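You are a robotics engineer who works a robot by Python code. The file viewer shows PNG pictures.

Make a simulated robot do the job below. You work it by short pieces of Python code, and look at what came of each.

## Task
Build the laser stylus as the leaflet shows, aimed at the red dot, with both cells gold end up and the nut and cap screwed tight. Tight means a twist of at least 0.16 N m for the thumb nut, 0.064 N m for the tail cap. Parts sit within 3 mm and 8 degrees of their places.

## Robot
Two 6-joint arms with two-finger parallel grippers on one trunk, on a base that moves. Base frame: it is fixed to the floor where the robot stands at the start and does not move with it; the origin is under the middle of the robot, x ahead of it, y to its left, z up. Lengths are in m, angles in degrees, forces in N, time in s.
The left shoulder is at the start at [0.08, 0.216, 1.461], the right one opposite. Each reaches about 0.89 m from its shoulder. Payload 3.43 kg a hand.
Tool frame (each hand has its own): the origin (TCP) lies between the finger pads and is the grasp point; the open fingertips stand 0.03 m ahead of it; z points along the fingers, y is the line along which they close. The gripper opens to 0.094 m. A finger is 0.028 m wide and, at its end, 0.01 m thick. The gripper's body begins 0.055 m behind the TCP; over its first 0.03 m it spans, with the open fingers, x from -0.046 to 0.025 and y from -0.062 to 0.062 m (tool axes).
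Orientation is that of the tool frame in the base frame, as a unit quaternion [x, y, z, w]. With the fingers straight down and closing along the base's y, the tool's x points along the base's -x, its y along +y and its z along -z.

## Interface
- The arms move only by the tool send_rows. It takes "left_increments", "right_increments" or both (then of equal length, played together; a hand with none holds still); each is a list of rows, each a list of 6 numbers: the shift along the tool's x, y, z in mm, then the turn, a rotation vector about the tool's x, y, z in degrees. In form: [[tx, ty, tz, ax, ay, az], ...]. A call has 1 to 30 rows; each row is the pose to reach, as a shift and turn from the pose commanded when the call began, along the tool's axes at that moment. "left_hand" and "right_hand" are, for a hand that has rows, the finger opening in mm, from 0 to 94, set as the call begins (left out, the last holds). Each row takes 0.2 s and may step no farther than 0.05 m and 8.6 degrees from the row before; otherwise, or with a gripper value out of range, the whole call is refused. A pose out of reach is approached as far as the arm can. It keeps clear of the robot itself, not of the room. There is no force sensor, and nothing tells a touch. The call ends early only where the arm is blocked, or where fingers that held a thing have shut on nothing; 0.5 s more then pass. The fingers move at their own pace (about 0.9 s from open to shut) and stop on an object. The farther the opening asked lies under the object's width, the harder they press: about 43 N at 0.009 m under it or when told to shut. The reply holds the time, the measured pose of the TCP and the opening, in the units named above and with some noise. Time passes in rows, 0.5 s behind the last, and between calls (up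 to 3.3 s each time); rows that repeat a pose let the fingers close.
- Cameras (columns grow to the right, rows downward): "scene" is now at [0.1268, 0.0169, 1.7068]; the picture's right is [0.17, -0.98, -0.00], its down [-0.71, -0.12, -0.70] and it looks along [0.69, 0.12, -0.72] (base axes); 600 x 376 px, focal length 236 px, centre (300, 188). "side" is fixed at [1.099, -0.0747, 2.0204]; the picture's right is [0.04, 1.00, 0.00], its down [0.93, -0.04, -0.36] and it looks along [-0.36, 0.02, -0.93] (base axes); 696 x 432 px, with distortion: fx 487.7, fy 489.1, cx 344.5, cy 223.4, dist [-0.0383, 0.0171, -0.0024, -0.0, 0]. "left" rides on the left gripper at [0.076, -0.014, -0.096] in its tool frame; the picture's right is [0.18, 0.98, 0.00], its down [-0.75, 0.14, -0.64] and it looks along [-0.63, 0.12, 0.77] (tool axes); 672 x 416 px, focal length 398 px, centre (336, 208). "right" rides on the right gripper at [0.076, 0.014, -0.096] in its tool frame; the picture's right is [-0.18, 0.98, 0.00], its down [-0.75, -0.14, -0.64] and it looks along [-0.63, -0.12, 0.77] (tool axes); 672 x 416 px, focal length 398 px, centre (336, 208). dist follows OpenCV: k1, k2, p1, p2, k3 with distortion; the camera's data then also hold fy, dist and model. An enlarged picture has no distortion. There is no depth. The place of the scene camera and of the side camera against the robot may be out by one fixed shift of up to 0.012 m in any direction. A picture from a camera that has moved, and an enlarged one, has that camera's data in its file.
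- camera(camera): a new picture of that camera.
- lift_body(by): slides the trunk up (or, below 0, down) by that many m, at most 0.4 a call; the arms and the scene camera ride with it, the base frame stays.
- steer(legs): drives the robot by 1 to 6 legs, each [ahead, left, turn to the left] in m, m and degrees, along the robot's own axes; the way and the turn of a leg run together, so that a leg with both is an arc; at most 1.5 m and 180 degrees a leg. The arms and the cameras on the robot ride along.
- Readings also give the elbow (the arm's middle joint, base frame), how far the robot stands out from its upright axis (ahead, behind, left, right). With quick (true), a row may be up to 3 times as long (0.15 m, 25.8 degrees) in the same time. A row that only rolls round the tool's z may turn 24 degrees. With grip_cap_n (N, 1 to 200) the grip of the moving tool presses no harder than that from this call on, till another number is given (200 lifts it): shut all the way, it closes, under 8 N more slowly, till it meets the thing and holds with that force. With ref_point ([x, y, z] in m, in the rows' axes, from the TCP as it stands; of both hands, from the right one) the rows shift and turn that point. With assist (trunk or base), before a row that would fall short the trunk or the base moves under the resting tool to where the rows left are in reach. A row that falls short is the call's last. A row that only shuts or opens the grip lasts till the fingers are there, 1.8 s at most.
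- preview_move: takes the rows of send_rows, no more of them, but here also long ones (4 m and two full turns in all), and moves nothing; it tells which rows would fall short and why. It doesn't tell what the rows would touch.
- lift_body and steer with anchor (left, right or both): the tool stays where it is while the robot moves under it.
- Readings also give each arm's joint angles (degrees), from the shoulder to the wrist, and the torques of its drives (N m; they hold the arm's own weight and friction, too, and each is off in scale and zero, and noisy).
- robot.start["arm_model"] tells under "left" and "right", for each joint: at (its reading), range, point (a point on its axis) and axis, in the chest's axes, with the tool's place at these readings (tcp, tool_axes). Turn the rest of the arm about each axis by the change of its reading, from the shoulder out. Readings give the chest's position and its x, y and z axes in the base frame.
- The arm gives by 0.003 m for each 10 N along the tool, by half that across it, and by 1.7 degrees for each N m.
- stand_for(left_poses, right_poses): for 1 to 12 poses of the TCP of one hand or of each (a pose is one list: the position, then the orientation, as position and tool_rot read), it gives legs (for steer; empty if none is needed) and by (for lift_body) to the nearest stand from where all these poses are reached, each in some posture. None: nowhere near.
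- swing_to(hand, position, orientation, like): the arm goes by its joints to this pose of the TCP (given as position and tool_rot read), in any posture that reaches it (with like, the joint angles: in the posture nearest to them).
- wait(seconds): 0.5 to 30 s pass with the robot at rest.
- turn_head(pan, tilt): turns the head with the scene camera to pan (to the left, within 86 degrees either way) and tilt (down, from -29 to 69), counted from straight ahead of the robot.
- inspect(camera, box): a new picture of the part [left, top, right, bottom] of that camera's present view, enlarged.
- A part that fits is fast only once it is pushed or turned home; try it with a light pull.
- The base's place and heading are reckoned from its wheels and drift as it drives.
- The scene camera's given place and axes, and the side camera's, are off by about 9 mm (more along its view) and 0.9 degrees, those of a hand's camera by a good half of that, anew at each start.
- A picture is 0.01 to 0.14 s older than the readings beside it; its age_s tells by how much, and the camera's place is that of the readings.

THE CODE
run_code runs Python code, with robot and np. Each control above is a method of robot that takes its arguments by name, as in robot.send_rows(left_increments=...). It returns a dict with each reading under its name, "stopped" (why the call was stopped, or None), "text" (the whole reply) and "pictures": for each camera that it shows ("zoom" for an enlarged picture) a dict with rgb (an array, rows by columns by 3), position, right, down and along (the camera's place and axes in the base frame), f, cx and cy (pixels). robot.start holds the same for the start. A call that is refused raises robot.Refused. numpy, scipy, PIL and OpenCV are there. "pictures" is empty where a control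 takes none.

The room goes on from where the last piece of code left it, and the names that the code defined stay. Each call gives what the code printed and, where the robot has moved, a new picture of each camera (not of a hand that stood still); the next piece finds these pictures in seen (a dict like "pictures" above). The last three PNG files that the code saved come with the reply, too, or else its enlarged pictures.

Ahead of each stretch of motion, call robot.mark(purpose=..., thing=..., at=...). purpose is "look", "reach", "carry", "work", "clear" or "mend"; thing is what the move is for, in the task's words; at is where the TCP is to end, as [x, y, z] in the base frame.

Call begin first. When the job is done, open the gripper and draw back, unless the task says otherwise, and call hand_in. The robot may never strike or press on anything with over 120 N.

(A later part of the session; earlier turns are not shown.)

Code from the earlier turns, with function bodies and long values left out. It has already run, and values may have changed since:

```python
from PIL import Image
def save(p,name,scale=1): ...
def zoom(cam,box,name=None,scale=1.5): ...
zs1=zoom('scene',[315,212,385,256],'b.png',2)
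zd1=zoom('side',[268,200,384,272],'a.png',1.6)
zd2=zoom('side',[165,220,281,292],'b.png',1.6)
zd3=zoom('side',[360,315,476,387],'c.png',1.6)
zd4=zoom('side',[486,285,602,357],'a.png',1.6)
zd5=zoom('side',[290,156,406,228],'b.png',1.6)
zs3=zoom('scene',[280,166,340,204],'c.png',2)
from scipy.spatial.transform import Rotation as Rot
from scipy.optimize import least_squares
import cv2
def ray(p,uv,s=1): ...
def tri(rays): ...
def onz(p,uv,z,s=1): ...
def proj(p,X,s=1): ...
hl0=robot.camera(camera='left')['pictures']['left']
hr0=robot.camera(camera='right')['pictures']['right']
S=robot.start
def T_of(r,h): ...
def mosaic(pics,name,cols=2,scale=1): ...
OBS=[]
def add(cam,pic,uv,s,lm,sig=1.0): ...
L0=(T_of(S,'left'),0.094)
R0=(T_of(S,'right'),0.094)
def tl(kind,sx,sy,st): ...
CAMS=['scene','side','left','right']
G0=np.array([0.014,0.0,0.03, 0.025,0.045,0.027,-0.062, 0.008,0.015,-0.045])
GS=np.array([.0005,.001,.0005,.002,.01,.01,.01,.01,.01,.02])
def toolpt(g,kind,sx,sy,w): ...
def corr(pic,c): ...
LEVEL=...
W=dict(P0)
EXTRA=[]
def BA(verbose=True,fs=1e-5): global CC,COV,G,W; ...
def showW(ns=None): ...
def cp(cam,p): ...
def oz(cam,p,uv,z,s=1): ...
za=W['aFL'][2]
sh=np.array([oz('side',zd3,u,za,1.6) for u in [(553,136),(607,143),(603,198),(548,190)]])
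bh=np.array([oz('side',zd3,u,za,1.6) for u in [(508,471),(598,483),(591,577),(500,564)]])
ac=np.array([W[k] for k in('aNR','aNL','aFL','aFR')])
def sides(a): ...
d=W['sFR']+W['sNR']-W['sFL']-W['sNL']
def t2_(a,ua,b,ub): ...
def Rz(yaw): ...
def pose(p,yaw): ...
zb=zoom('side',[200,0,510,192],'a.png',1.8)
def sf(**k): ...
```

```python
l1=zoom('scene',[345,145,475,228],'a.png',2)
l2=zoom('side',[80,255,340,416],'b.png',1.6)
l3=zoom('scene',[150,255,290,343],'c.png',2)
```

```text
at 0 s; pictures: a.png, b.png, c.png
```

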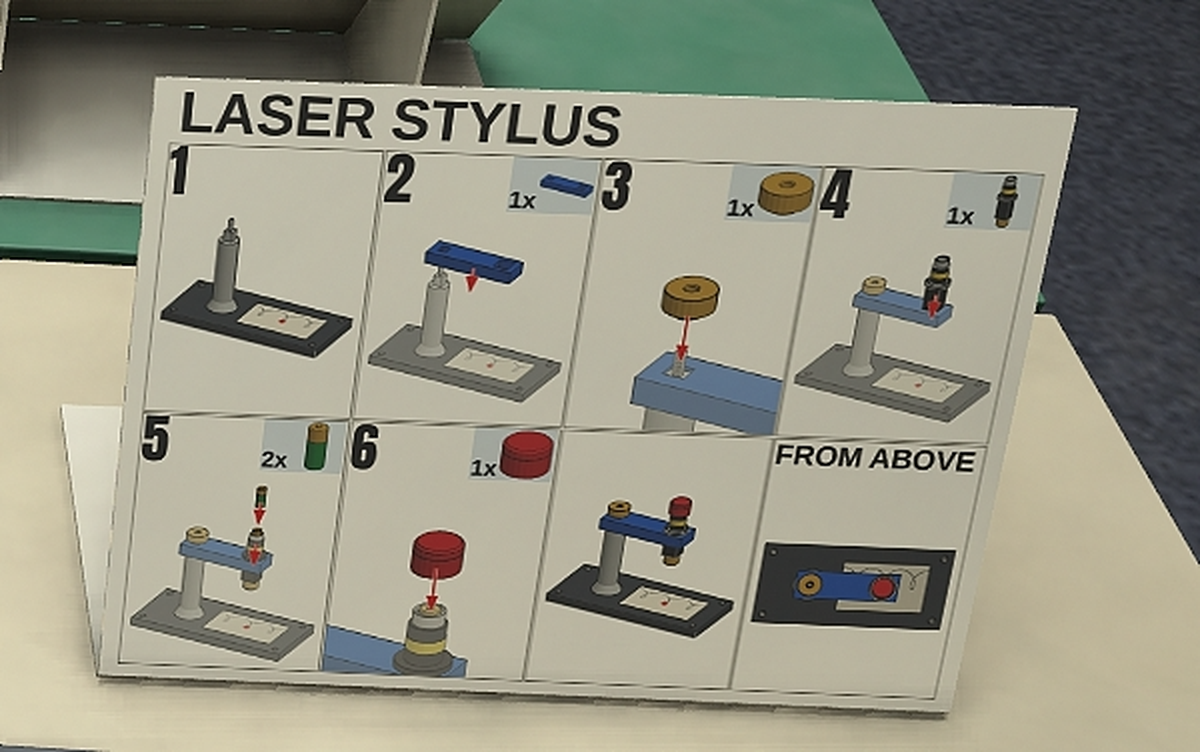

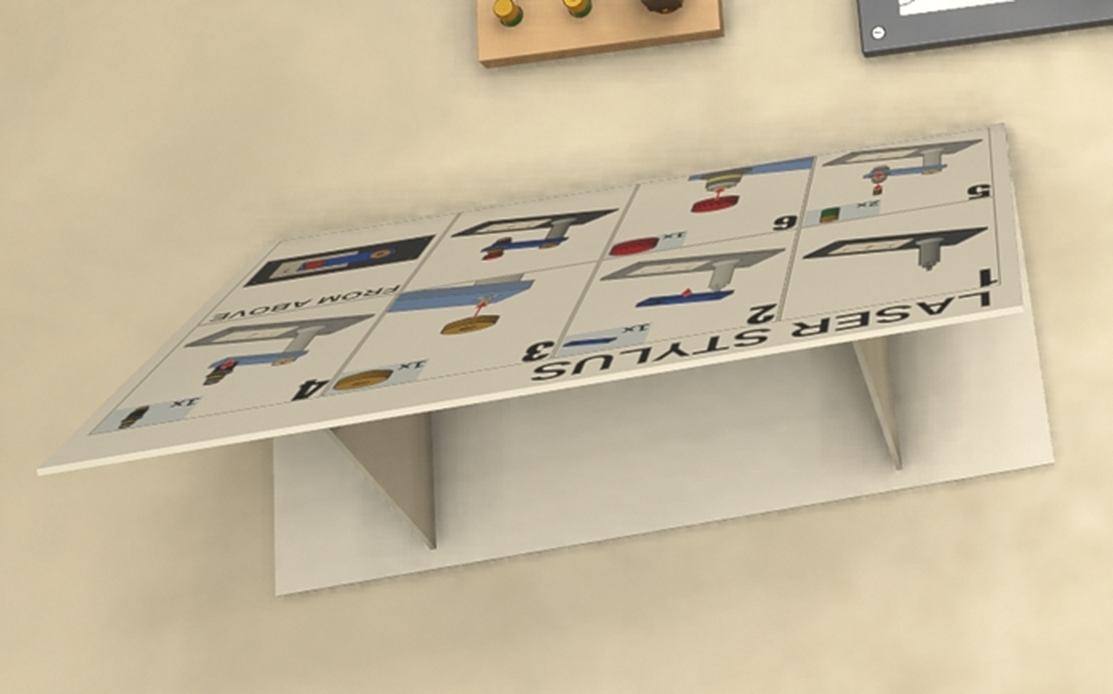

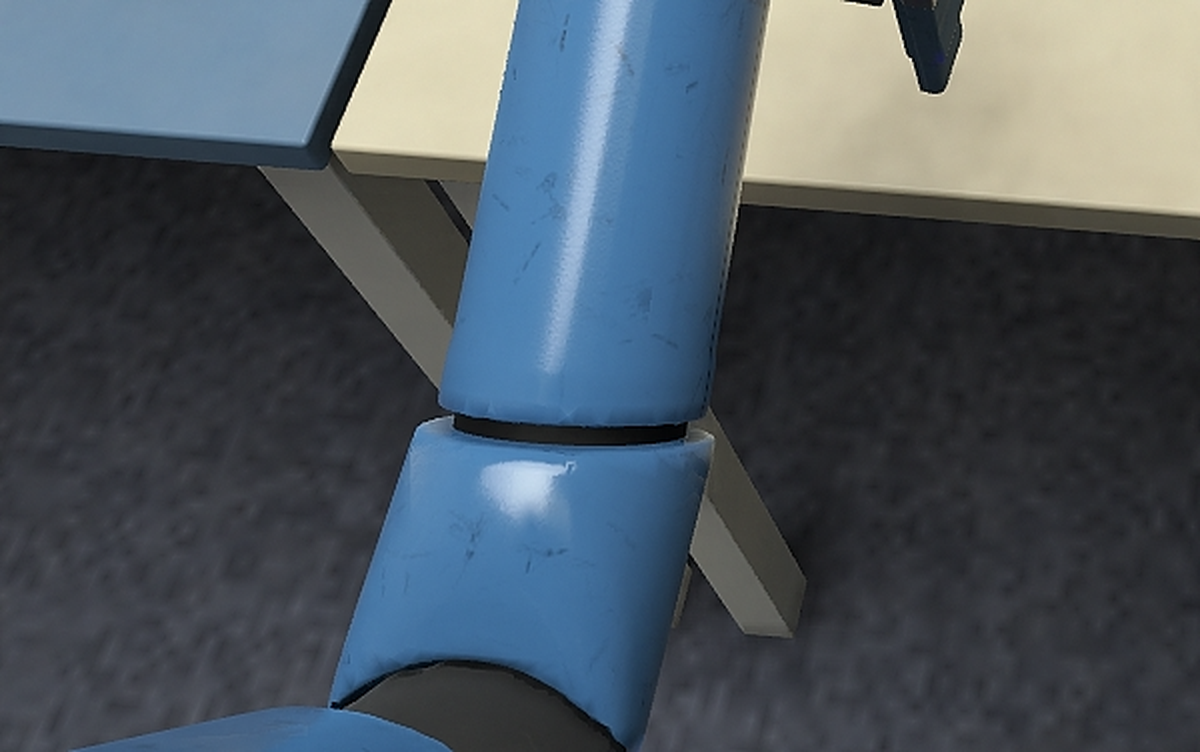

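```python
for n,ua,ub in (('lTL',(156,77),(1023,306)),('lTR',(1077,109),(38,469)),('lBL',(98,675),(1004,123)),('lBR',(948,711),(276,241)),('lbk',(61,405),(1054,462))): print(n,t2_(l1,ua,l2,ub))
print('leg',oz('scene',l3,(793,637),0,2),oz('scene',l3,(745,634),0,2))
for u,z in (((330,690),.08),((885,625),.15),((335,600),.2),((880,590),.2),((452,668),.27),((600,482),.27),((390,712),.22)): print(u,oz('side',zb,u,z,1.8).round(3))
def ik2(h,base,zc,p):
    bx,by,hd=base;c,s=np.cos(np.radians(hd)),np.sin(np.radians(hd));sy=.2158 if h=='left' else -.2155
    sh=np.array([bx+c*.0796-s*sy,by+s*.0796+c*sy]);d=np.array(p[:2])-sh;r=np.linalg.norm(d);dz=p[2]+.205-zc
    D=np.hypot(r,dz);L1,L2=.3643,.3197
    az=np.degrees(np.arctan2(d[1],d[0]))
    if D>L1+L2: return dict(D=round(D,3),r=round(r,3))
    a=np.degrees(np.arctan2(r,-dz)-np.arccos((L1**2+D*D-L2**2)/(2*L1*D)));b=np.degrees(np.arctan2(r,-dz)+np.arccos((L2**2+D*D-L1**2)/(2*L2*D)))
    return dict(D=round(D,3),r=round(r,3),az=round(az,1),q2=round(a-5.84,1),q4=round(b+6.63-a+5.84,1),q6=round(-(b+6.63),1),ez=round(zc-L1*np.cos(np.radians(a)),3))
def show(h,base,zc,p): print(h,p,{k:float(v) for k,v in ik2(h,base,zc,p).items()})
show('left',(0,0,0),1.461,[.476,.255,1.0]);show('right',(0,0,0),1.461,[.5378,-.635,1.099])
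A=(.28,.07,12)
for zc in (1.38,):
  for z in (.891,.95,1.0,1.05): show('right',A,zc,[.968,.109,z]);show('left',A,zc,[.9206,.4135,z])
B=(.09,-.09,0)
for zc in (1.46,):
  show('right',B,zc,[.70,-.095,1.05]);show('left',B,zc,[.696,-.061,1.05]);show('right',B,zc,[.7046,-.1456,1.095]);show('right',B,zc,[.7324,-.419,.908]);show('left',B,zc,[.564,-.041,.891]);show('left',B,zc,[.7046,-.1456,1.06]);show('right',B,zc,[.564,-.041,.891])
b1=zoom('side',[205,228,255,264],'a.png',1.6);b2=zoom('scene',[390,224,420,246],'b.png',2)
```

```text
lTL (array([ 0.95351478, -0.11412278,  1.12455862]), [np.float64(2.6662384047767647e-05), np.float64(2.6662384047731357e-05)])
lTR (array([ 1.00569651, -0.53119088,  1.12367154]), [np.float64(0.000189070823187498), np.float64(0.00018907082318752816)])
lBL (array([ 0.80509561, -0.13286053,  0.86274482]), [np.float64(0.0002730807271643855), np.float64(0.0002730807271644148)])
lBR (array([ 0.85765601, -0.54777783,  0.86289354]), [np.float64(0.00125755510799862), np.float64(0.0012575551079987218)])
lbk (array([ 0.99580901, -0.10881685,  0.86098296]), [np.float64(0.0002694143084324103), np.float64(0.0002694143084323833)])
leg [0.46357996 0.43758325 0.        ] [0.45900138 0.47411937 0.        ]
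(330, 690) [ 0.081 -0.307  0.08 ]
(885, 625) [0.06  0.306 0.15 ]
(335, 600) [ 0.037 -0.289  0.2  ]
(880, 590) [0.045 0.294 0.2  ]
(452, 668) [ 0.16  -0.162  0.27 ]
(600, 482) [-0.055 -0.003  0.27 ]
(390, 712) [ 0.182 -0.229  0.22 ]
left [0.476, 0.255, 1.0] {'D': 0.474, 'r': 0.398, 'az': 5.6, 'q2': 9.0, 'q4': 105.1, 'q6': -114.1, 'ez': 1.109}
right [0.5378, -0.635, 1.099] {'D': 0.641, 'r': 0.621, 'az': -42.5, 'q2': 50.8, 'q4': 53.5, 'q6': -104.4, 'ez': 1.261}
right [0.968, 0.109, 0.891] {'D': 0.674, 'r': 0.612, 'az': 22.4, 'q2': 50.2, 'q4': 31.8, 'q6': -82.0, 'ez': 1.176}
left [0.9206, 0.4135, 0.891] {'D': 0.681, 'r': 0.619, 'az': 10.8, 'q2': 54.2, 'q4': 23.9, 'q6': -78.0, 'ez': 1.198}
right [0.968, 0.109, 0.95] {'D': 0.652, 'r': 0.612, 'az': 22.4, 'q2': 47.4, 'q4': 47.9, 'q6': -95.4, 'ez': 1.162}
left [0.9206, 0.4135, 0.95] {'D': 0.658, 'r': 0.619, 'az': 10.8, 'q2': 49.4, 'q4': 44.1, 'q6': -93.5, 'ez': 1.172}
right [0.968, 0.109, 1.0] {'D': 0.636, 'r': 0.612, 'az': 22.4, 'q2': 48.1, 'q4': 55.7, 'q6': -103.8, 'ez': 1.165}
left [0.9206, 0.4135, 1.0] {'D': 0.643, 'r': 0.619, 'az': 10.8, 'q2': 49.7, 'q4': 52.5, 'q6': -102.2, 'ez': 1.174}
right [0.968, 0.109, 1.05] {'D': 0.624, 'r': 0.612, 'az': 22.4, 'q2': 50.1, 'q4': 60.9, 'q6': -110.9, 'ez': 1.176}
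left [0.9206, 0.4135, 1.05] {'D': 0.631, 'r': 0.619, 'az': 10.8, 'q2': 51.6, 'q4': 58.0, 'q6': -109.5, 'ez': 1.184}
right [0.7, -0.095, 1.05] {'D': 0.606, 'r': 0.571, 'az': 21.6, 'q2': 38.7, 'q4': 67.7, 'q6': -106.5, 'ez': 1.2}
left [0.696, -0.061, 1.05] {'D': 0.595, 'r': 0.559, 'az': -19.5, 'q2': 36.5, 'q4': 71.7, 'q6': -108.2, 'ez': 1.191}
right [0.7046, -0.1456, 1.095] {'D': 0.581, 'r': 0.558, 'az': 16.6, 'q2': 38.5, 'q4': 76.4, 'q6': -114.9, 'ez': 1.2}
right [0.7324, -0.419, 0.908] {'D': 0.671, 'r': 0.574, 'az': -11.4, 'q2': 42.5, 'q4': 35.0, 'q6': -77.5, 'ez': 1.218}
left [0.564, -0.041, 0.891] {'D': 0.562, 'r': 0.428, 'az': -22.9, 'q2': 11.6, 'q4': 82.1, 'q6': -93.7, 'ez': 1.112}
left [0.7046, -0.1456, 1.06] {'D': 0.631, 'r': 0.6, 'az': -26.9, 'q2': 44.9, 'q4': 58.1, 'q6': -103.0, 'ez': 1.23}
right [0.564, -0.041, 0.891] {'D': 0.598, 'r': 0.475, 'az': 33.8, 'q2': 19.7, 'q4': 70.6, 'q6': -90.3, 'ez': 1.131}
at 0 s; pictures: a.png, b.png
```

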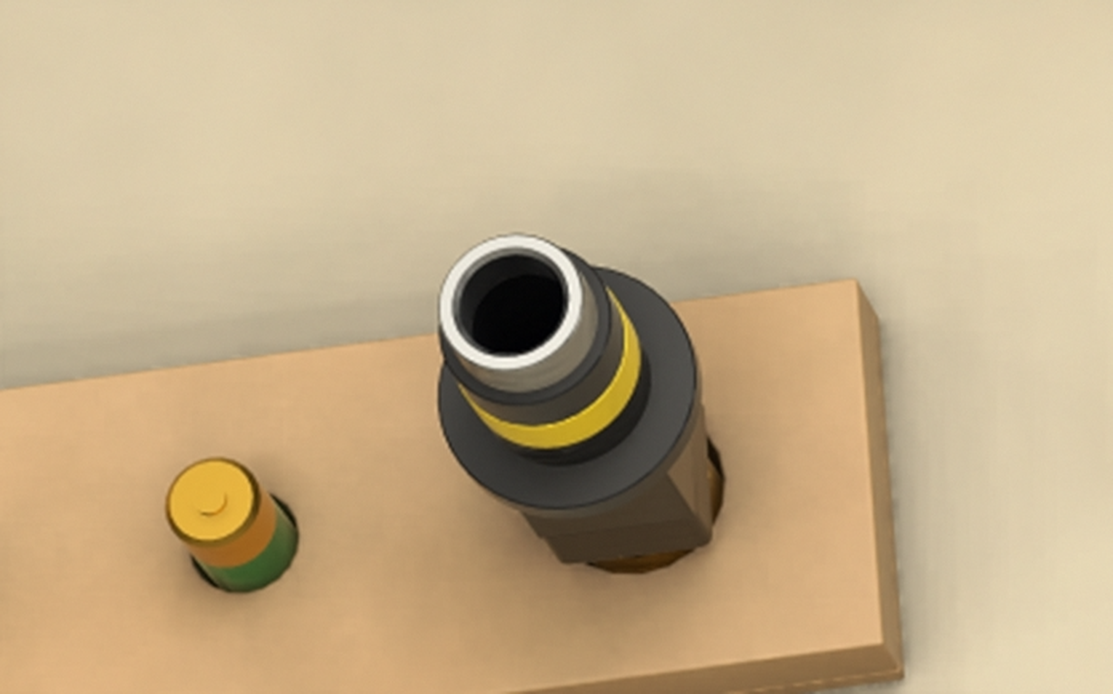

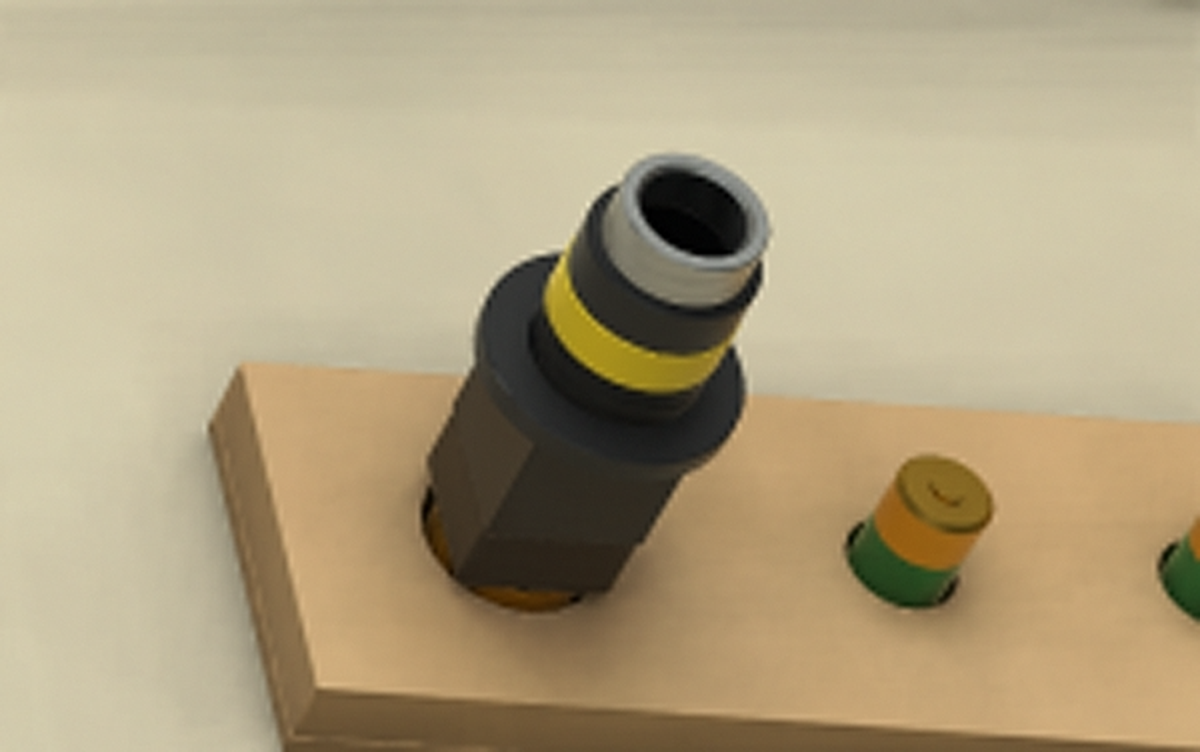

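```python
from scipy.interpolate import PchipInterpolator
CMD={h:[np.array(S[h+'_position'],float),Rz(0)] for h in('left','right')}
YAW={'left':0.,'right':0.}
LAST=S;LOG=[]
def yaw_of(R):
    x=R.apply([-1,0,0]);return np.degrees(np.arctan2(x[1],x[0]))
def tilt_of(R): return np.degrees(R.apply([0,0,1])[:2])
def plan(h,wps,n=None,step=.04,astep=7.5,ease=True):
    # wps: [x,y,z,yaw] with tool down; smooth path through them
    P=np.array([list(CMD[h][0])+[YAW[h]]]+[list(w) for w in wps],float)
    d=np.maximum(np.linalg.norm(np.diff(P[:,:3],axis=0),axis=1)/step,np.abs(np.diff(P[:,3]))/astep)+1e-6
    s=np.r_[0,np.cumsum(d)]
    if n is None: n=int(np.ceil(s[-1]*1.15))+2
    t=np.arange(1,n+1)/n
    if ease and n>2:
        v=np.minimum(1,np.minimum(np.arange(n)+.7,np.arange(n)[::-1]+.5)/2.2);t=np.cumsum(v)/v.sum()
    return PchipInterpolator(s,P)(t*s[-1])
TILT={'left':Rot.identity(),'right':Rot.identity()}
def rows_of(h,Q):
    p,R=CMD[h];out=[]
    for q in Q: out.append([round(float(v),3) for v in np.r_[R.inv().apply(q[:3]-p)*1000,(R.inv()*TILT[h]*Rz(q[3])).as_rotvec(degrees=True)]])
    return out
def status(r,hs=('left','right')):
    print('t',r['t'],'stopped',r['stopped'],'base',r['robot x, y, heading'],'chest',r['chest position'])
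    for h in hs:
        p,R=T_of(r,h);print(h,p,'yaw %.2f'%yaw_of(R),'tilt',tilt_of(R).round(2),'err',((p-CMD[h][0])*1000).round(1),'w',r[h+'_gripper_width'],'\n   q',r[h+'_joint angles'],'tq',r[h+'_joint torques'])
def run(Qs,grip={},quiet=False,**kw):
    global LAST
    a={h+'_increments':rows_of(h,Q) for h,Q in Qs.items()}
    for h,g in grip.items(): a[h+'_hand']=g
    r=robot.send_rows(**a,**kw);LAST=r
    for h,Q in Qs.items(): CMD[h]=[np.array(Q[-1][:3]),TILT[h]*Rz(Q[-1][3])];YAW[h]=float(Q[-1][3])
    LOG.append(({h:(CMD[h][0].copy(),YAW[h]) for h in CMD},{k:v for k,v in r.items() if k!='pictures'}))
    if not quiet or r['stopped']: status(r,list(Qs))
    if r['stopped']: print(r['text'])
    return r
def prev(Qs): print(robot.preview_move(**{h+'_increments':rows_of(h,Q) for h,Q in Qs.items()})['text'])
A=(.28,.06,12)
def rel(base,p):
    c,s=np.cos(np.radians(base[2])),np.sin(np.radians(base[2]));d=np.array(p[:2])-base[:2];return np.array([c*d[0]+s*d[1],-s*d[0]+c*d[1]])
ua=np.array([np.cos(np.radians(-10.1)),np.sin(np.radians(-10.1)),0]);gA=sh.mean(0)+ua*0.034
print(gA,rel(A,gA),rel(A,W['nut']))
QR=plan('right',[list(rel(A,gA))+[1.08,-10.1-12]]);QL=plan('left',[list(rel(A,W['nut']))+[1.08,0]],n=len(QR))
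print(len(QR));prev({'left':QL,'right':QR})
```

```text
[0.96750813 0.10883035 0.87419074] [ 0.68263683 -0.09517768] [0.70007686 0.21254957]
19
every row is in reach
at 0 s; pictures: scene, side
```

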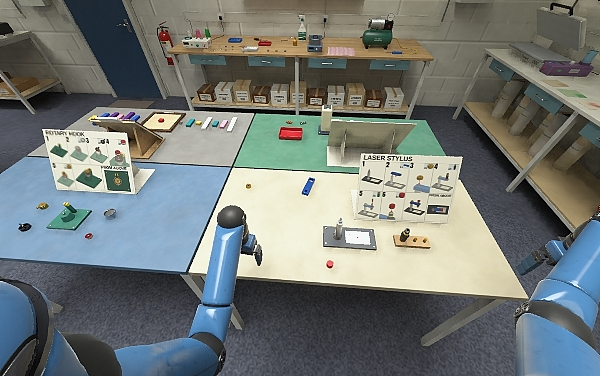

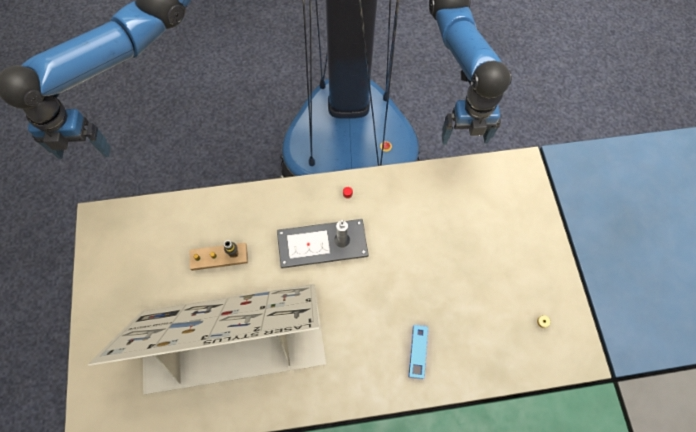

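```python
robot.mark(purpose='reach',thing='blue arm (right hand) and thumb nut (left hand)',at=[0.9675,0.1088,0.891])
r1=run({'left':QL,'right':QR},grip={'left':52,'right':58})
```

```text
t 4.3 stopped None base [0.0006, -0.0032, -0.1] chest [0.0007, -0.0007, 1.4611]
left [0.7007 0.212  1.0814] yaw -0.11 tilt [0.   0.11] err [ 0.6 -0.5  1.4] w 0.0521 
   q [-0.4, 50.2, 0.0, 51.5, -0.1, -101.7, 0.3] tq [-0.36, 21.16, -0.15, 6.95, 0.06, -0.06, -0.09]
right [ 0.6816 -0.0937  1.0814] yaw -22.15 tilt [ 0.18 -0.27] err [-1.   1.5  1.4] w 0.0579 
   q [-11.6, 48.3, 0.0, 55.6, -0.2, -103.7, 33.6] tq [-0.6, 21.87, 1.66, 7.59, -0.14, -0.47, -0.08]
at 4 s; pictures: scene, right, left, side
```

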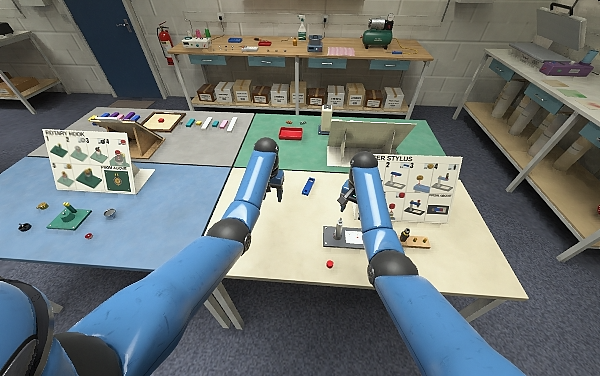

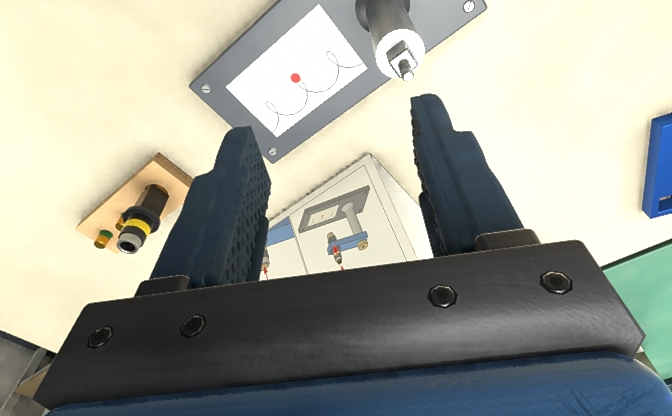

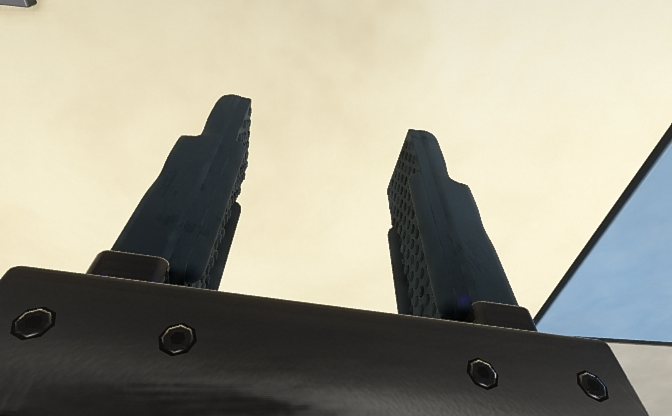

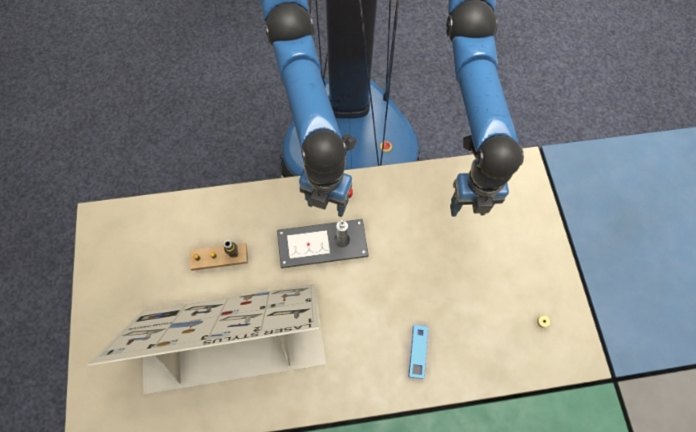

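```python
def full(cam): return robot.camera(camera=cam)['pictures'][cam]
def W2B(X): return np.array(X,float)   # true world -> present base frame (set after driving)
def zoom_at(cam,X,mag=6,fp=None):
    fp=fp or full(cam);H,Wd=fp['rgb'].shape[:2];u=proj(cp(cam,fp),X)
    w,h=Wd/mag,H/mag;l=np.clip(u[0]-w/2,0,Wd-w);t=np.clip(u[1]-h/2,0,H-h)
    return zoom(cam,[l,t,l+w,t+h])
def patches(items,name='a.png',half=70,up=2,cols=4,mag=6):
    # items: (cam,landmark,X)
    global PT;PT=[];n=len(items);sz=2*half*up;M=np.zeros((sz*((n+cols-1)//cols),sz*cols,3),'uint8');fps={}
    for i,(cam,lm,X) in enumerate(items):
        if cam not in fps: fps[cam]=full(cam)
        z=zoom_at(cam,X,mag,fps[cam]);u=proj(cp(cam,z),X);o=np.round(u).astype(int)-half
        im=np.array(Image.fromarray(z['rgb']).crop((o[0],o[1],o[0]+2*half,o[1]+2*half)).resize((sz,sz),Image.BICUBIC))
        c=(u-o)*up-.5
        for dx,dy in((1,0),(-1,0),(0,1),(0,-1)): cv2.line(im,(int(round(c[0]+dx*3)),int(round(c[1]+dy*3))),(int(round(c[0]+dx*10)),int(round(c[1]+dy*10))),(0,255,0),1)
        im[0,:]=0;im[:,0]=0;x0,y0=(i%cols)*sz,(i//cols)*sz;M[y0:y0+sz,x0:x0+sz]=im;PT.append((cam,lm,z,o,np.array([x0,y0]),up))
    Image.fromarray(M).save(name)
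def take(uvs,sig=2):
    for (cam,lm,z,o,x0,up),uv in zip(PT,uvs):
        if uv is not None: add(cam,z,(np.array(uv[:2])-x0)/up+o,1,lm,uv[2] if len(uv)>2 else sig)
patches([('right',n,W[n]) for n in('dot','sFR','sNR','sFL','pNR','pFR','pFL','pNL','stud','barrel','wNL','aNR')])
zp=zoom_at('right',W['stud']-[0,0,.015],5);save(zp,'b.png',1.6)
print(zp['position'],r1['pictures'].keys())
```

```text
[ 0.6153 -0.0522  1.1776] dict_keys([])
at 4 s; pictures: a.png, b.png
```

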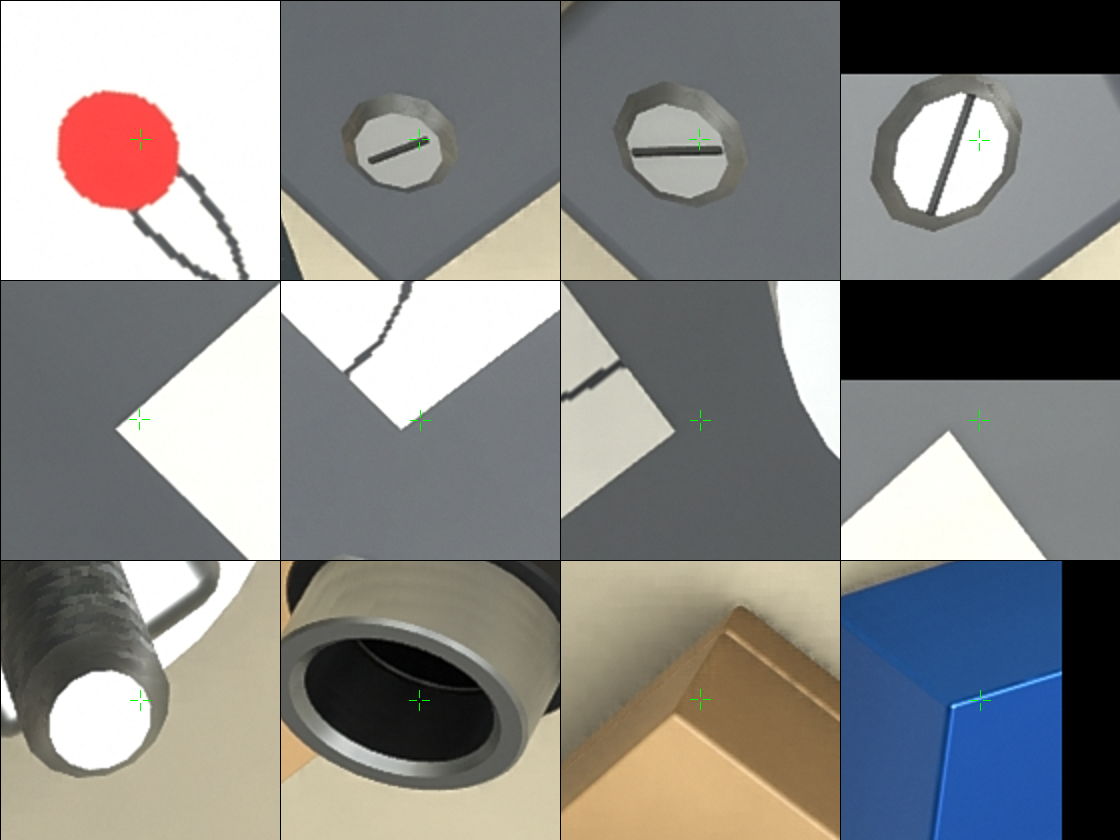

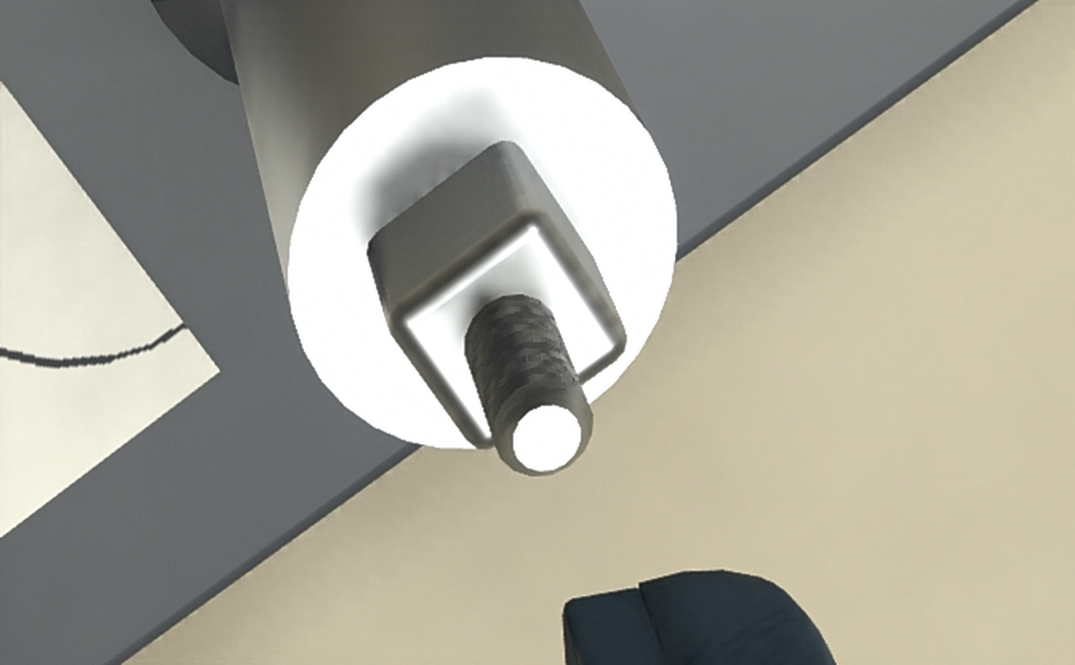

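```python
n_before=len(OBS)
take([(118,150),(399,150),(677,151),(951,155),(115,429),(401,430),(676,431),(948,430),(100,720),(401,704,3),(674,717,5),(950,707,4)])
for rr,pics in ((S,S['pictures']),(r1,{h:full(h) for h in('left','right')})):
    for h in('left','right'):
        p,R=T_of(rr,h);q=pics[h];print(h,(R.inv().apply(q['position']-p)*1000).round(2),R.inv().apply(q['along']).round(4),R.inv().apply(q['right']).round(4))
print(r1['text'])
def TP(h,kind,sx,sy,r=None):
    r=r or LAST;p,R=T_of(r,h);w=r[h+'_gripper_width'];return tl(kind,sx,sy,((p,R),w)),p+R.apply(toolpt(G,kind,sx,sy,w))
patches([('side',)+TP('right','so',-1,-1),('side',)+TP('right','so',-1,1),('side',)+TP('right','fs',-1,1),('side',)+TP('right','fs',1,1),('side',)+TP('left','so',-1,-1),('side',)+TP('left','so',-1,1),('side',)+TP('left','fs',-1,-1),('side',)+TP('left','fs',1,-1),
('scene',)+TP('right','so',1,1),('scene',)+TP('right','so',1,-1),('scene',)+TP('left','so',1,-1),('scene',)+TP('left','fs',1,-1),('left','sFL',W['sFL']),('left','tFL',W['tFL']),('scene','stud',W['stud']),('scene','barrel',W['barrel'])])
```

```text
left [ 75.87 -15.45 -96.5 ] [-0.6314  0.1179  0.7665] [1.841e-01 9.829e-01 5.000e-04]
right [ 76.3  14.9 -96.3] [-0.631  -0.1179  0.7668] [-0.1837  0.983   0.    ]
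left [ 76.47 -15.56 -94.23] [-0.6312  0.1197  0.7664] [ 1.854e-01  9.826e-01 -9.000e-04]
right [ 76.6   13.14 -96.6 ] [-0.6307 -0.1148  0.7675] [-0.1817  0.9834 -0.0022]
t: 4.3
left_position: [0.7007, 0.212, 1.0814]
left_tool_rot: [0.001, 1.0, 0.001, 0.0]
left_gripper_width: 0.0521
left_joint angles: [-0.4, 50.2, 0.0, 51.5, -0.1, -101.7, 0.3]
left_joint torques: [-0.36, 21.16, -0.15, 6.95, 0.06, -0.06, -0.09]
left_elbow: [0.3827, 0.2147, 1.2595]
right_position: [0.6816, -0.0937, 1.0814]
right_tool_rot: [0.192, 0.981, -0.002, 0.002]
right_gripper_width: 0.0579
right_joint angles: [-11.6, 48.3, 0.0, 55.6, -0.2, -103.7, 33.6]
right_joint torques: [-0.6, 21.87, 1.66, 7.59, -0.14, -0.47, -0.08]
right_elbow: [0.3692, -0.1532, 1.2465]
left joints allow a turn about the tool's z of: [170.0, -170.0]
right joints allow a turn about the tool's z of: [130.0, -200.0]
trunk travel left (down, up): [-0.792, 0.048]
robot x, y, heading: [0.0006, -0.0032, -0.1]
stands out: [0.747, 0.332, 0.305, 0.304]
chest position: [0.0007, -0.0007, 1.4611]
chest axes: [[1.0, 0.0, -0.0001], [0.0, 1.0, 0.0002], [0.0001, -0.0002, 1.0]]
head pan, tilt: [10.0, 45.8]
at 4 s; pictures: a.png
```

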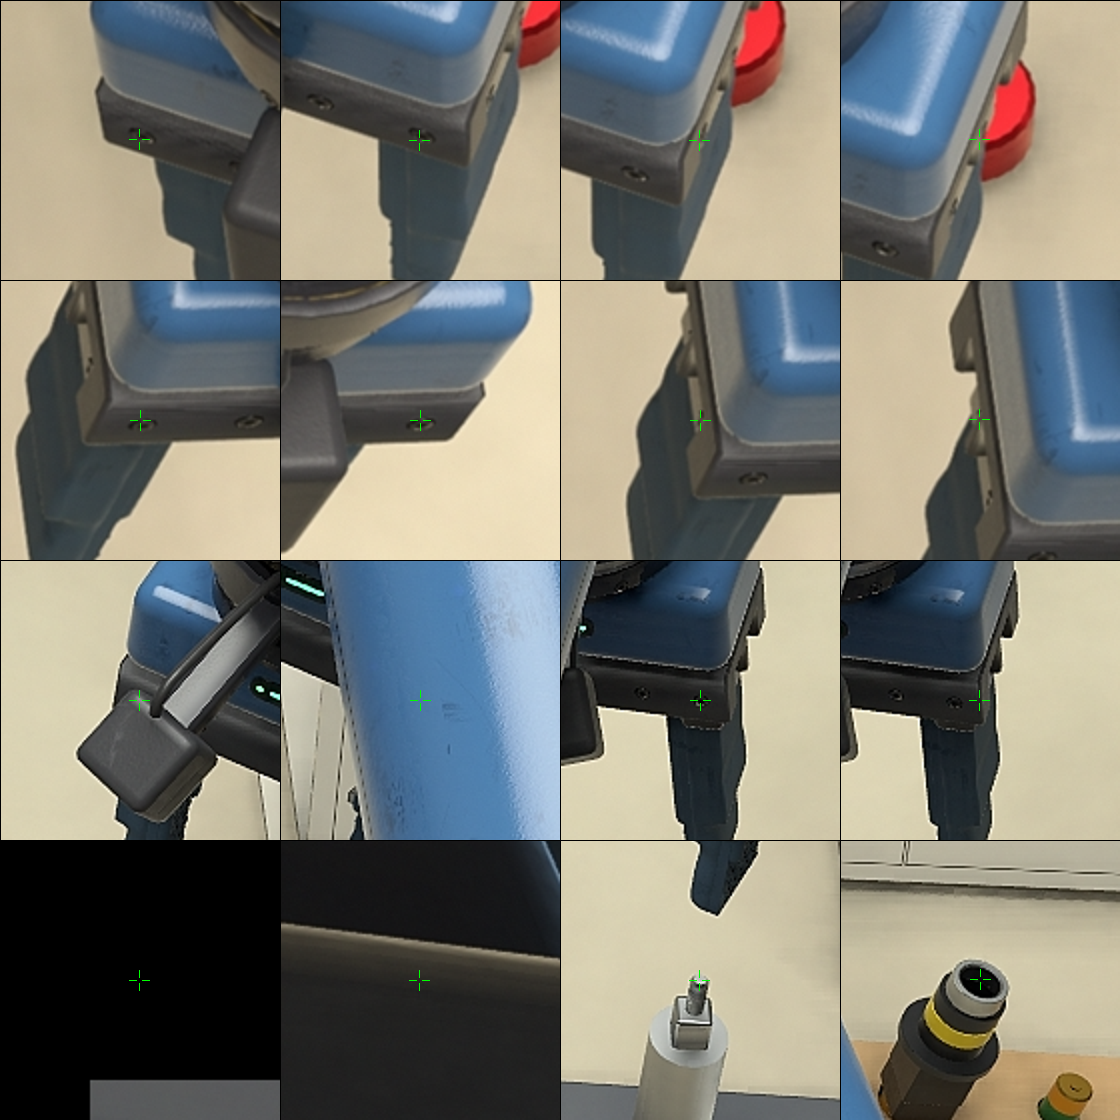

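```python
CT={'left':np.array([.0762,-.01424,-.0958]),'right':np.array([.0762,.01424,-.0958])}
def orth(M): U,_,Vt=np.linalg.svd(M);return U@Vt
CM={'right':orth(np.array([[-.1837,.983,0],[-.7538,-.1409,-.6419],[-.631,-.1179,.7668]]).T),'left':orth(np.array([[.1837,.983,0],[-.7538,.1409,-.6419],[-.631,.1179,.7668]]).T)}
def tcp_from(h,pic):
    R=Rot.from_matrix(orth(np.array([pic['right'],pic['down'],pic['along']]).T)@CM[h].T);return np.array(pic['position'])-R.apply(CT[h]),R
def now(h): return tcp_from(h,full(h))
L0n=(tcp_from('left',hl0),.094);R0n=(tcp_from('right',hr0),.094)
print(L0n[0][0],R0n[0][0],now('left')[0],now('right')[0],CMD)
for i,o in enumerate(OBS):
    if not isinstance(o[3],str):
        st=L0n if o[3][4] is L0 else R0n if o[3][4] is R0 else o[3][4]
        OBS[i]=(o[0],o[1],o[2],o[3][:4]+(st,),o[4])
L1=(now('left'),.052);R1=(now('right'),.058)
PT=[(c,(lm[:4]+((R1 if i in(0,1,2,3,8,9) else L1),) if not isinstance(lm,str) else lm),z,o,x0,up) for i,(c,lm,z,o,x0,up) in enumerate(PT)]
take([(142,136),(422,136),None,None,(141,424),(420,424),None,None,None,None,(701,701)])
BA();showW()
```

```text
[0.47637959 0.25398038 1.00013975] [ 0.5377  -0.63434  1.0994 ] [0.70044994 0.21090585 1.07987966] [ 0.68092373 -0.0942004   1.08212042] {'left': [array([0.70007686, 0.21254957, 1.08      ]), Rotation.from_matrix(array([[-1.,  0.,  0.],
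                            [ 0.,  1.,  0.],
                            [ 0.,  0., -1.]]))], 'right': [array([ 0.68263683, -0.09517768,  1.08      ]), Rotation.from_matrix(array([[-0.92652863,  0.37622426,  0.        ],
                            [ 0.37622426,  0.92652863,  0.        ],
                            [ 0.        ,  0.        , -1.        ]]))]}
cost 18.11701824225298 274
scene [ 18.9  -7.4 -29.8] [ 0.43 -0.12 -0.15] 0.0 sd [1.5 1.9 0.7] [0.12 0.08 0.05]
side [-5.9  0.3 -6.4] [ 0.16  0.39 -0.24] -0.0 sd [1.4 1.8 0.8] [0.09 0.06 0.02]
left [3.7 0.1 3.6] [ 0.05  0.26 -0.85] -0.0 sd [0.2 0.5 0.6] [0.17 0.11 0.11]
right [-0.8  3.  -8.5] [-0.24  0.31  0.38] -0.0 sd [0.1 0.5 0.6] [0.13 0.05 0.05]
G [ 13.8   0.8  30.1  24.1  39.4  21.6 -64.    7.5  16.4 -48.8]
aFL [1.0371 0.1115 0.8754] [0.6 0.5 1.1]
aFR [1.0311 0.0787 0.8753] [0.6 0.4 1.1]
aNL [0.9206 0.1326 0.8753] [0.5 0.4 1.1]
aNR [0.9148 0.0995 0.8754] [0.5 0.4 1.1]
barrel [ 0.7231 -0.3298  0.9494] [0.4 0.4 0.9]
c1 [ 0.7278 -0.3794  0.8924] [0.5 0.3 0.9]
c2 [ 0.7317 -0.4191  0.8924] [0.5 0.4 0.9]
cap [ 0.5643 -0.0417  0.877 ] [0.5 0.3 1. ]
dot [ 0.7042 -0.1462  0.8722] [0.4 0.3 0.9]
nut [0.92   0.4112 0.8751] [0.6 0.7 1.2]
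pFL [ 0.729  -0.0933  0.8722] [0.4 0.3 0.9]
pFR [ 0.7391 -0.1929  0.8722] [0.4 0.3 0.9]
pNL [ 0.6694 -0.0993  0.8722] [0.4 0.3 0.9]
pNR [ 0.6794 -0.1988  0.8722] [0.4 0.3 0.9]
sFL [ 0.7295 -0.0089  0.873 ] [0.4 0.3 0.9]
sFR [ 0.7493 -0.2055  0.8729] [0.4 0.3 0.9]
sNL [ 0.6522 -0.0168  0.8729] [0.5 0.4 0.9]
sNR [ 0.6719 -0.2135  0.8729] [0.4 0.3 0.9]
stud [ 0.6958 -0.0617  0.9996] [0.3 0.2 0.8]
tFL [1.0558 0.5523 0.8583] [1.  1.2 1.3]
tNL [0.4401 0.4903 0.8584] [0.9 1.1 1.3]
tNR [ 0.5651 -0.7514  0.8584] [0.6 0.7 1.3]
wFL [ 0.7445 -0.2981  0.875 ] [0.5 0.4 0.9]
wFR [ 0.7584 -0.4363  0.8751] [0.5 0.4 1. ]
wNL [ 0.6953 -0.3026  0.8749] [0.5 0.4 0.9]
wNR [ 0.7095 -0.4414  0.8749] [0.5 0.4 1. ]
at 4 s; pictures: none, as the robot has not moved
```

```python
robot.mark(purpose='reach',thing='blue arm (right hand) and thumb nut (left hand)',at=[0.9667,0.1073,0.892])
r2=robot.steer(legs=[[0.28,0.06,12]]);LAST=r2;print(r2['text'])
```

```text
t: 8.2
left_position: [0.9193, 0.4368, 1.08]
left_tool_rot: [-0.099, 0.995, 0.001, 0.001]
left_gripper_width: 0.0521
left_joint angles: [-0.3, 50.2, 0.0, 51.5, -0.1, -101.7, 0.2]
left_joint torques: [-0.54, 20.72, -0.55, 7.02, -0.02, -0.01, -0.09]
left_elbow: [0.6087, 0.3757, 1.2563]
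right_position: [0.9596, 0.1328, 1.0823]
right_tool_rot: [0.092, 0.996, 0.001, 0.002]
right_gripper_width: 0.0579
right_joint angles: [-11.5, 48.3, 0.0, 55.5, -0.1, -103.6, 33.5]
right_joint torques: [-0.93, 21.53, 0.77, 7.23, -0.06, -0.36, -0.16]
right_elbow: [0.6669, 0.0094, 1.2456]
trunk travel left (down, up): [-0.792, 0.048]
robot x, y, heading: [0.2761, 0.0894, 11.6]
stands out: [0.746, 0.38, 0.357, 0.353]
chest position: [0.2754, 0.0891, 1.4601]
chest axes: [[0.98, 0.1991, 0.0006], [-0.1991, 0.98, 0.0004], [-0.0005, -0.0005, 1.0]]
head pan, tilt: [10.0, 45.8]
at 8 s; pictures: scene, right, left, side
```

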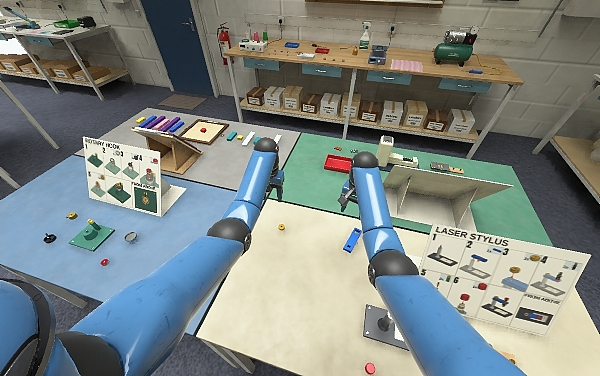

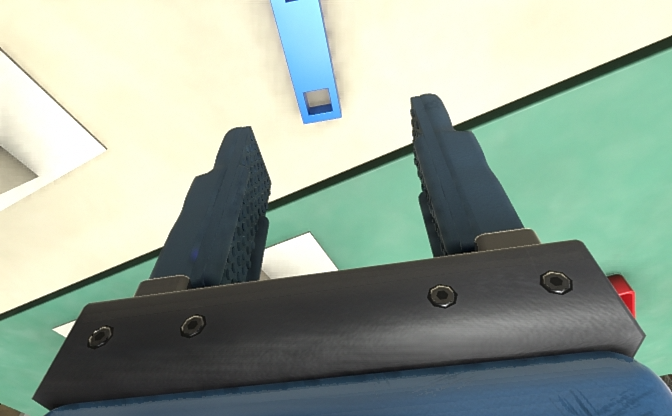

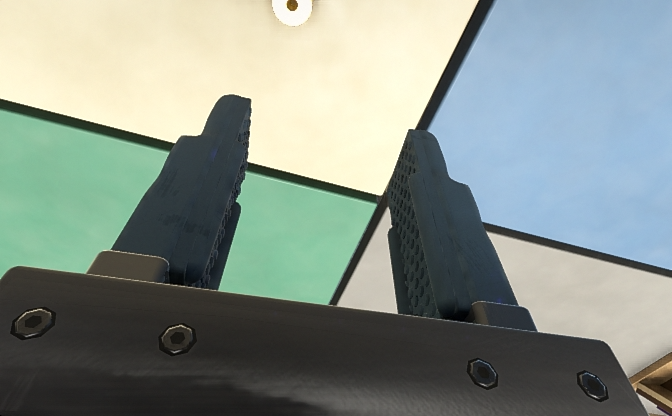

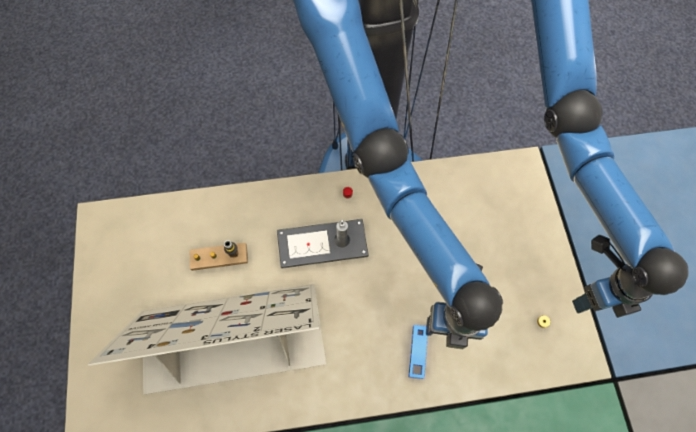

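```python
print(full('side')['position'])
STAND=1;ST={0:np.zeros(6),1:np.zeros(6)}
for o in OBS: o[1].setdefault('stand',0)
def add(cam,pic,uv,s,lm,sig=1.0):
    q={k:v for k,v in pic.items() if k!='rgb'};q['stand']=STAND;OBS.append((cam,q,np.array(uv,float)/s,lm,sig))
PIV=np.array([.7,0,.9])
def stT(t,X,inv=False):
    R=Rot.from_rotvec(t[3:])
    return R.inv().apply(X-PIV-t[:3])+PIV if inv else R.apply(X-PIV)+PIV+t[:3]
def W2B(X): return stT(ST[STAND],np.array(X,float))
def B2W(X): return stT(ST[STAND],np.array(X,float),True)
def BA(verbose=True):
    global CC,G,W,COV
    names=sorted({o[3] for o in OBS if isinstance(o[3],str)});ks=sorted({o[1]['stand'] for o in OBS}-{0})
    x0=np.r_[np.concatenate([CC[c][:6] for c in CAMS]),G,np.concatenate([W[n] for n in names]),np.concatenate([ST[k] for k in ks])];o2=34+3*len(names)
    def un(x): return {c:x[6*i:6*i+6] for i,c in enumerate(CAMS)},x[24:34],{n:x[34+3*i:37+3*i] for i,n in enumerate(names)},{0:np.zeros(6),**{k:x[o2+6*i:o2+6*i+6] for i,k in enumerate(ks)}}
    Ms=[orth(np.array([o[1]['right'],o[1]['down'],o[1]['along']]).T) for o in OBS]
    Rt=[None if isinstance(o[3],str) else o[3][4][0][1].as_matrix() for o in OBS]
    def res(x):
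        cc,g,w,st=un(x);out=[];Rc={c:Rot.from_rotvec(cc[c][3:]).as_matrix() for c in CAMS};Rs={k:Rot.from_rotvec(st[k][3:]).as_matrix() for k in st}
        for (cam,pic,uv,lm,sig),M,R in zip(OBS,Ms,Rt):
            k=pic['stand']
            if isinstance(lm,str):
                X=w[lm]
                if cam!='side': X=Rs[k]@(X-PIV)+PIV+st[k][:3]
            else:
                X=lm[4][0][0]+R@toolpt(g,lm[1],lm[2],lm[3],lm[4][1])
                if cam=='side': X=Rs[k].T@(X-PIV-st[k][:3])+PIV
            q=Rc[cam].T@(M.T@(X-pic['position'])-cc[cam][:3])
            out+=[(pic['cx']+pic['f']*q[0]/q[2]-uv[0])/sig,(pic['cy']+pic['f']*q[1]/q[2]-uv[1])/sig]
        for c in CAMS:
            s1,sr=(.012,np.radians(.9)) if c in('scene','side') else (.004,np.radians(.5))
            out+=list(cc[c][:3]/s1/[1,1,2])+list(cc[c][3:6]/sr)
        out+=list((g-G0)/GS)
        for k in ks: out+=list(st[k]/[.02,.02,.0007,.001,.001,.02])
        for L in LEVEL:
            L=[n for n in L if n in w];m=np.mean([w[n][2] for n in L]);out+=[(w[n][2]-m)/.0003 for n in L]
        for f in EXTRA: out+=list(f(w))
        return np.array(out)
    sol=least_squares(res,x0,x_scale=0.001,loss='soft_l1',f_scale=2)
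    CC,G,w,st=un(sol.x);W.update(w);ST.update(st)
    COV=un(np.sqrt(np.diag(np.linalg.inv(sol.jac.T@sol.jac))))
    if verbose:
        print('cost',sol.cost,len(sol.fun))
        for c in CAMS: print(c,(CC[c][:3]*1000).round(1),np.degrees(CC[c][3:6]).round(2),'sd',(COV[0][c][:3]*1000).round(1),np.degrees(COV[0][c][3:6]).round(2))
        for k in ks: print('stand',k,(ST[k][:3]*1000).round(1),np.degrees(ST[k][3:]).round(2))
        print('G',(G*1000).round(1))
        for i,o in enumerate(OBS):
            e=sol.fun[2*i:2*i+2]
            if np.abs(e).max()>2: print('res',i,o[0],o[3] if isinstance(o[3],str) else o[3][:4],e.round(1))
def LM(cam,*ns): return [(cam,n,W[n] if cam=='side' else W2B(W[n])) for n in ns]
patches(LM('scene','nut','aNL','aNR','aFL','cap','tNL','sNL','stud')+LM('right','aFL','aFR')+LM('left','nut','tFL'))
```

```text
[ 1.099  -0.0747  2.0204]
at 8 s; pictures: a.png
```

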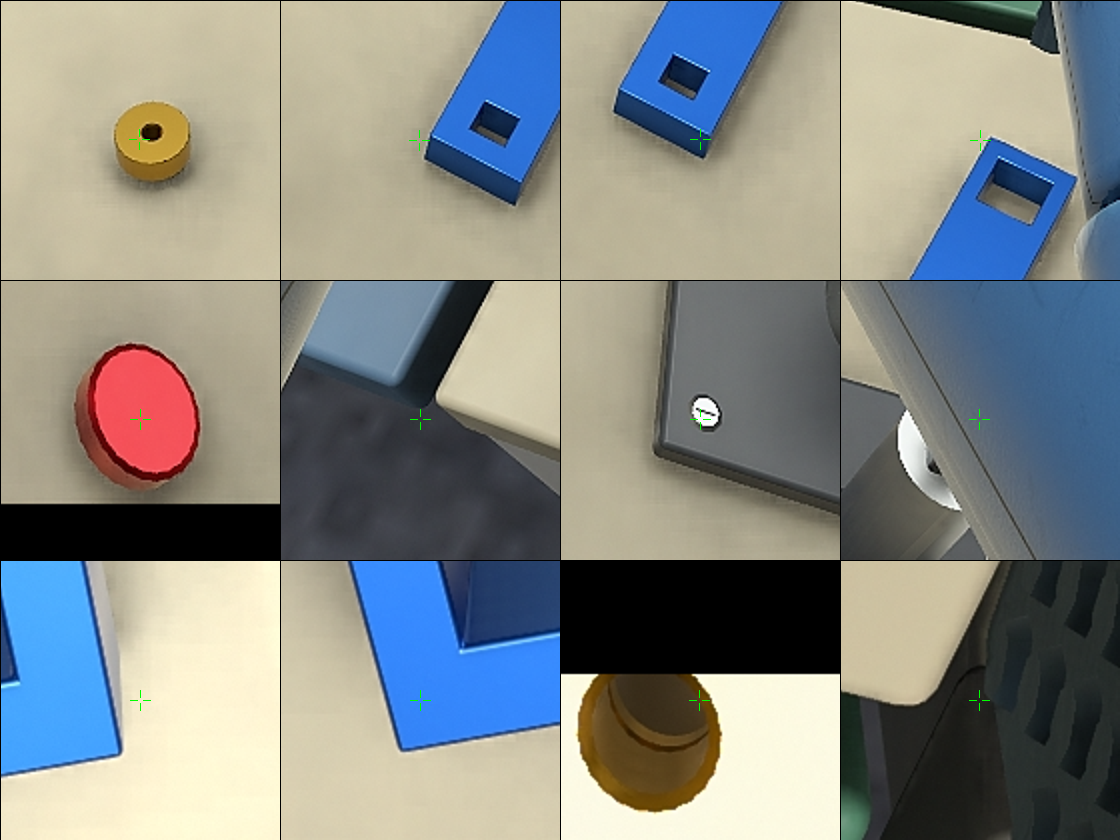

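```python
take([(151,131,1),(431,133,1),(709,136,1),(990,138,1),(145,410,1.5),(434,398,3),(706,412,1),None,(122,754,3),(402,751,3),(649,736,3),(930,711,8)])
BA();showW(['nut','aNL','aFL'])
robot.mark(purpose='reach',thing='blue arm (right hand) and thumb nut (left hand)',at=[0.9667,0.1073,0.892])
r3=robot.lift_body(by=-0.11);LAST=r3;print(r3['text'])
```

```text
cost 19.745314383897636 298
scene [ 19.2  -7.5 -30. ] [ 0.41 -0.14 -0.15] sd [1.4 1.7 0.7] [0.11 0.08 0.05]
side [-5.9  0.4 -6.4] [ 0.17  0.39 -0.24] sd [1.3 1.8 0.7] [0.09 0.06 0.02]
left [ 3.8 -0.2  3.7] [-0.12  0.21 -0.88] sd [0.2 0.5 0.6] [0.14 0.11 0.1 ]
right [-0.8  3.  -8.4] [-0.21  0.3   0.37] sd [0.1 0.5 0.6] [0.12 0.05 0.05]
stand 1 [ 2.6 -1.6  0.1] [ 0.   -0.01 -0.22]
G [ 13.8   0.7  30.1  24.1  39.4  21.6 -63.8   7.5  16.3 -48.7]
nut [0.9198 0.4115 0.8747] [0.5 0.5 1.1]
aNL [0.9207 0.1326 0.8751] [0.5 0.4 1. ]
aFL [1.0371 0.1116 0.8751] [0.5 0.4 1.1]
t: 10.1
left_position: [0.9208, 0.437, 0.9714]
left_tool_rot: [-0.099, 0.995, 0.001, 0.001]
left_gripper_width: 0.0521
left_joint angles: [-0.3, 50.3, 0.0, 51.3, -0.1, -101.6, 0.2]
left_joint torques: [-0.54, 20.91, -0.22, 6.57, 0.05, 0.1, -0.09]
left_elbow: [0.6089, 0.3745, 1.1494]
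right_position: [0.9612, 0.1333, 0.9723]
right_tool_rot: [0.092, 0.996, 0.001, 0.002]
right_gripper_width: 0.0579
right_joint angles: [-11.5, 48.3, 0.0, 55.6, -0.1, -103.6, 33.5]
right_joint torques: [-0.82, 21.41, 0.69, 6.85, -0.21, -0.29, -0.08]
right_elbow: [0.6677, 0.0117, 1.1394]
trunk travel left (down, up): [-0.682, 0.158]
robot x, y, heading: [0.2763, 0.0894, 11.6]
stands out: [0.747, 0.379, 0.357, 0.353]
chest position: [0.2752, 0.0897, 1.3527]
chest axes: [[0.98, 0.1992, 0.0001], [-0.1992, 0.98, 0.0], [-0.0001, 0.0, 1.0]]
head pan, tilt: [10.0, 45.8]
at 10 s; pictures: scene, right, left, side
```

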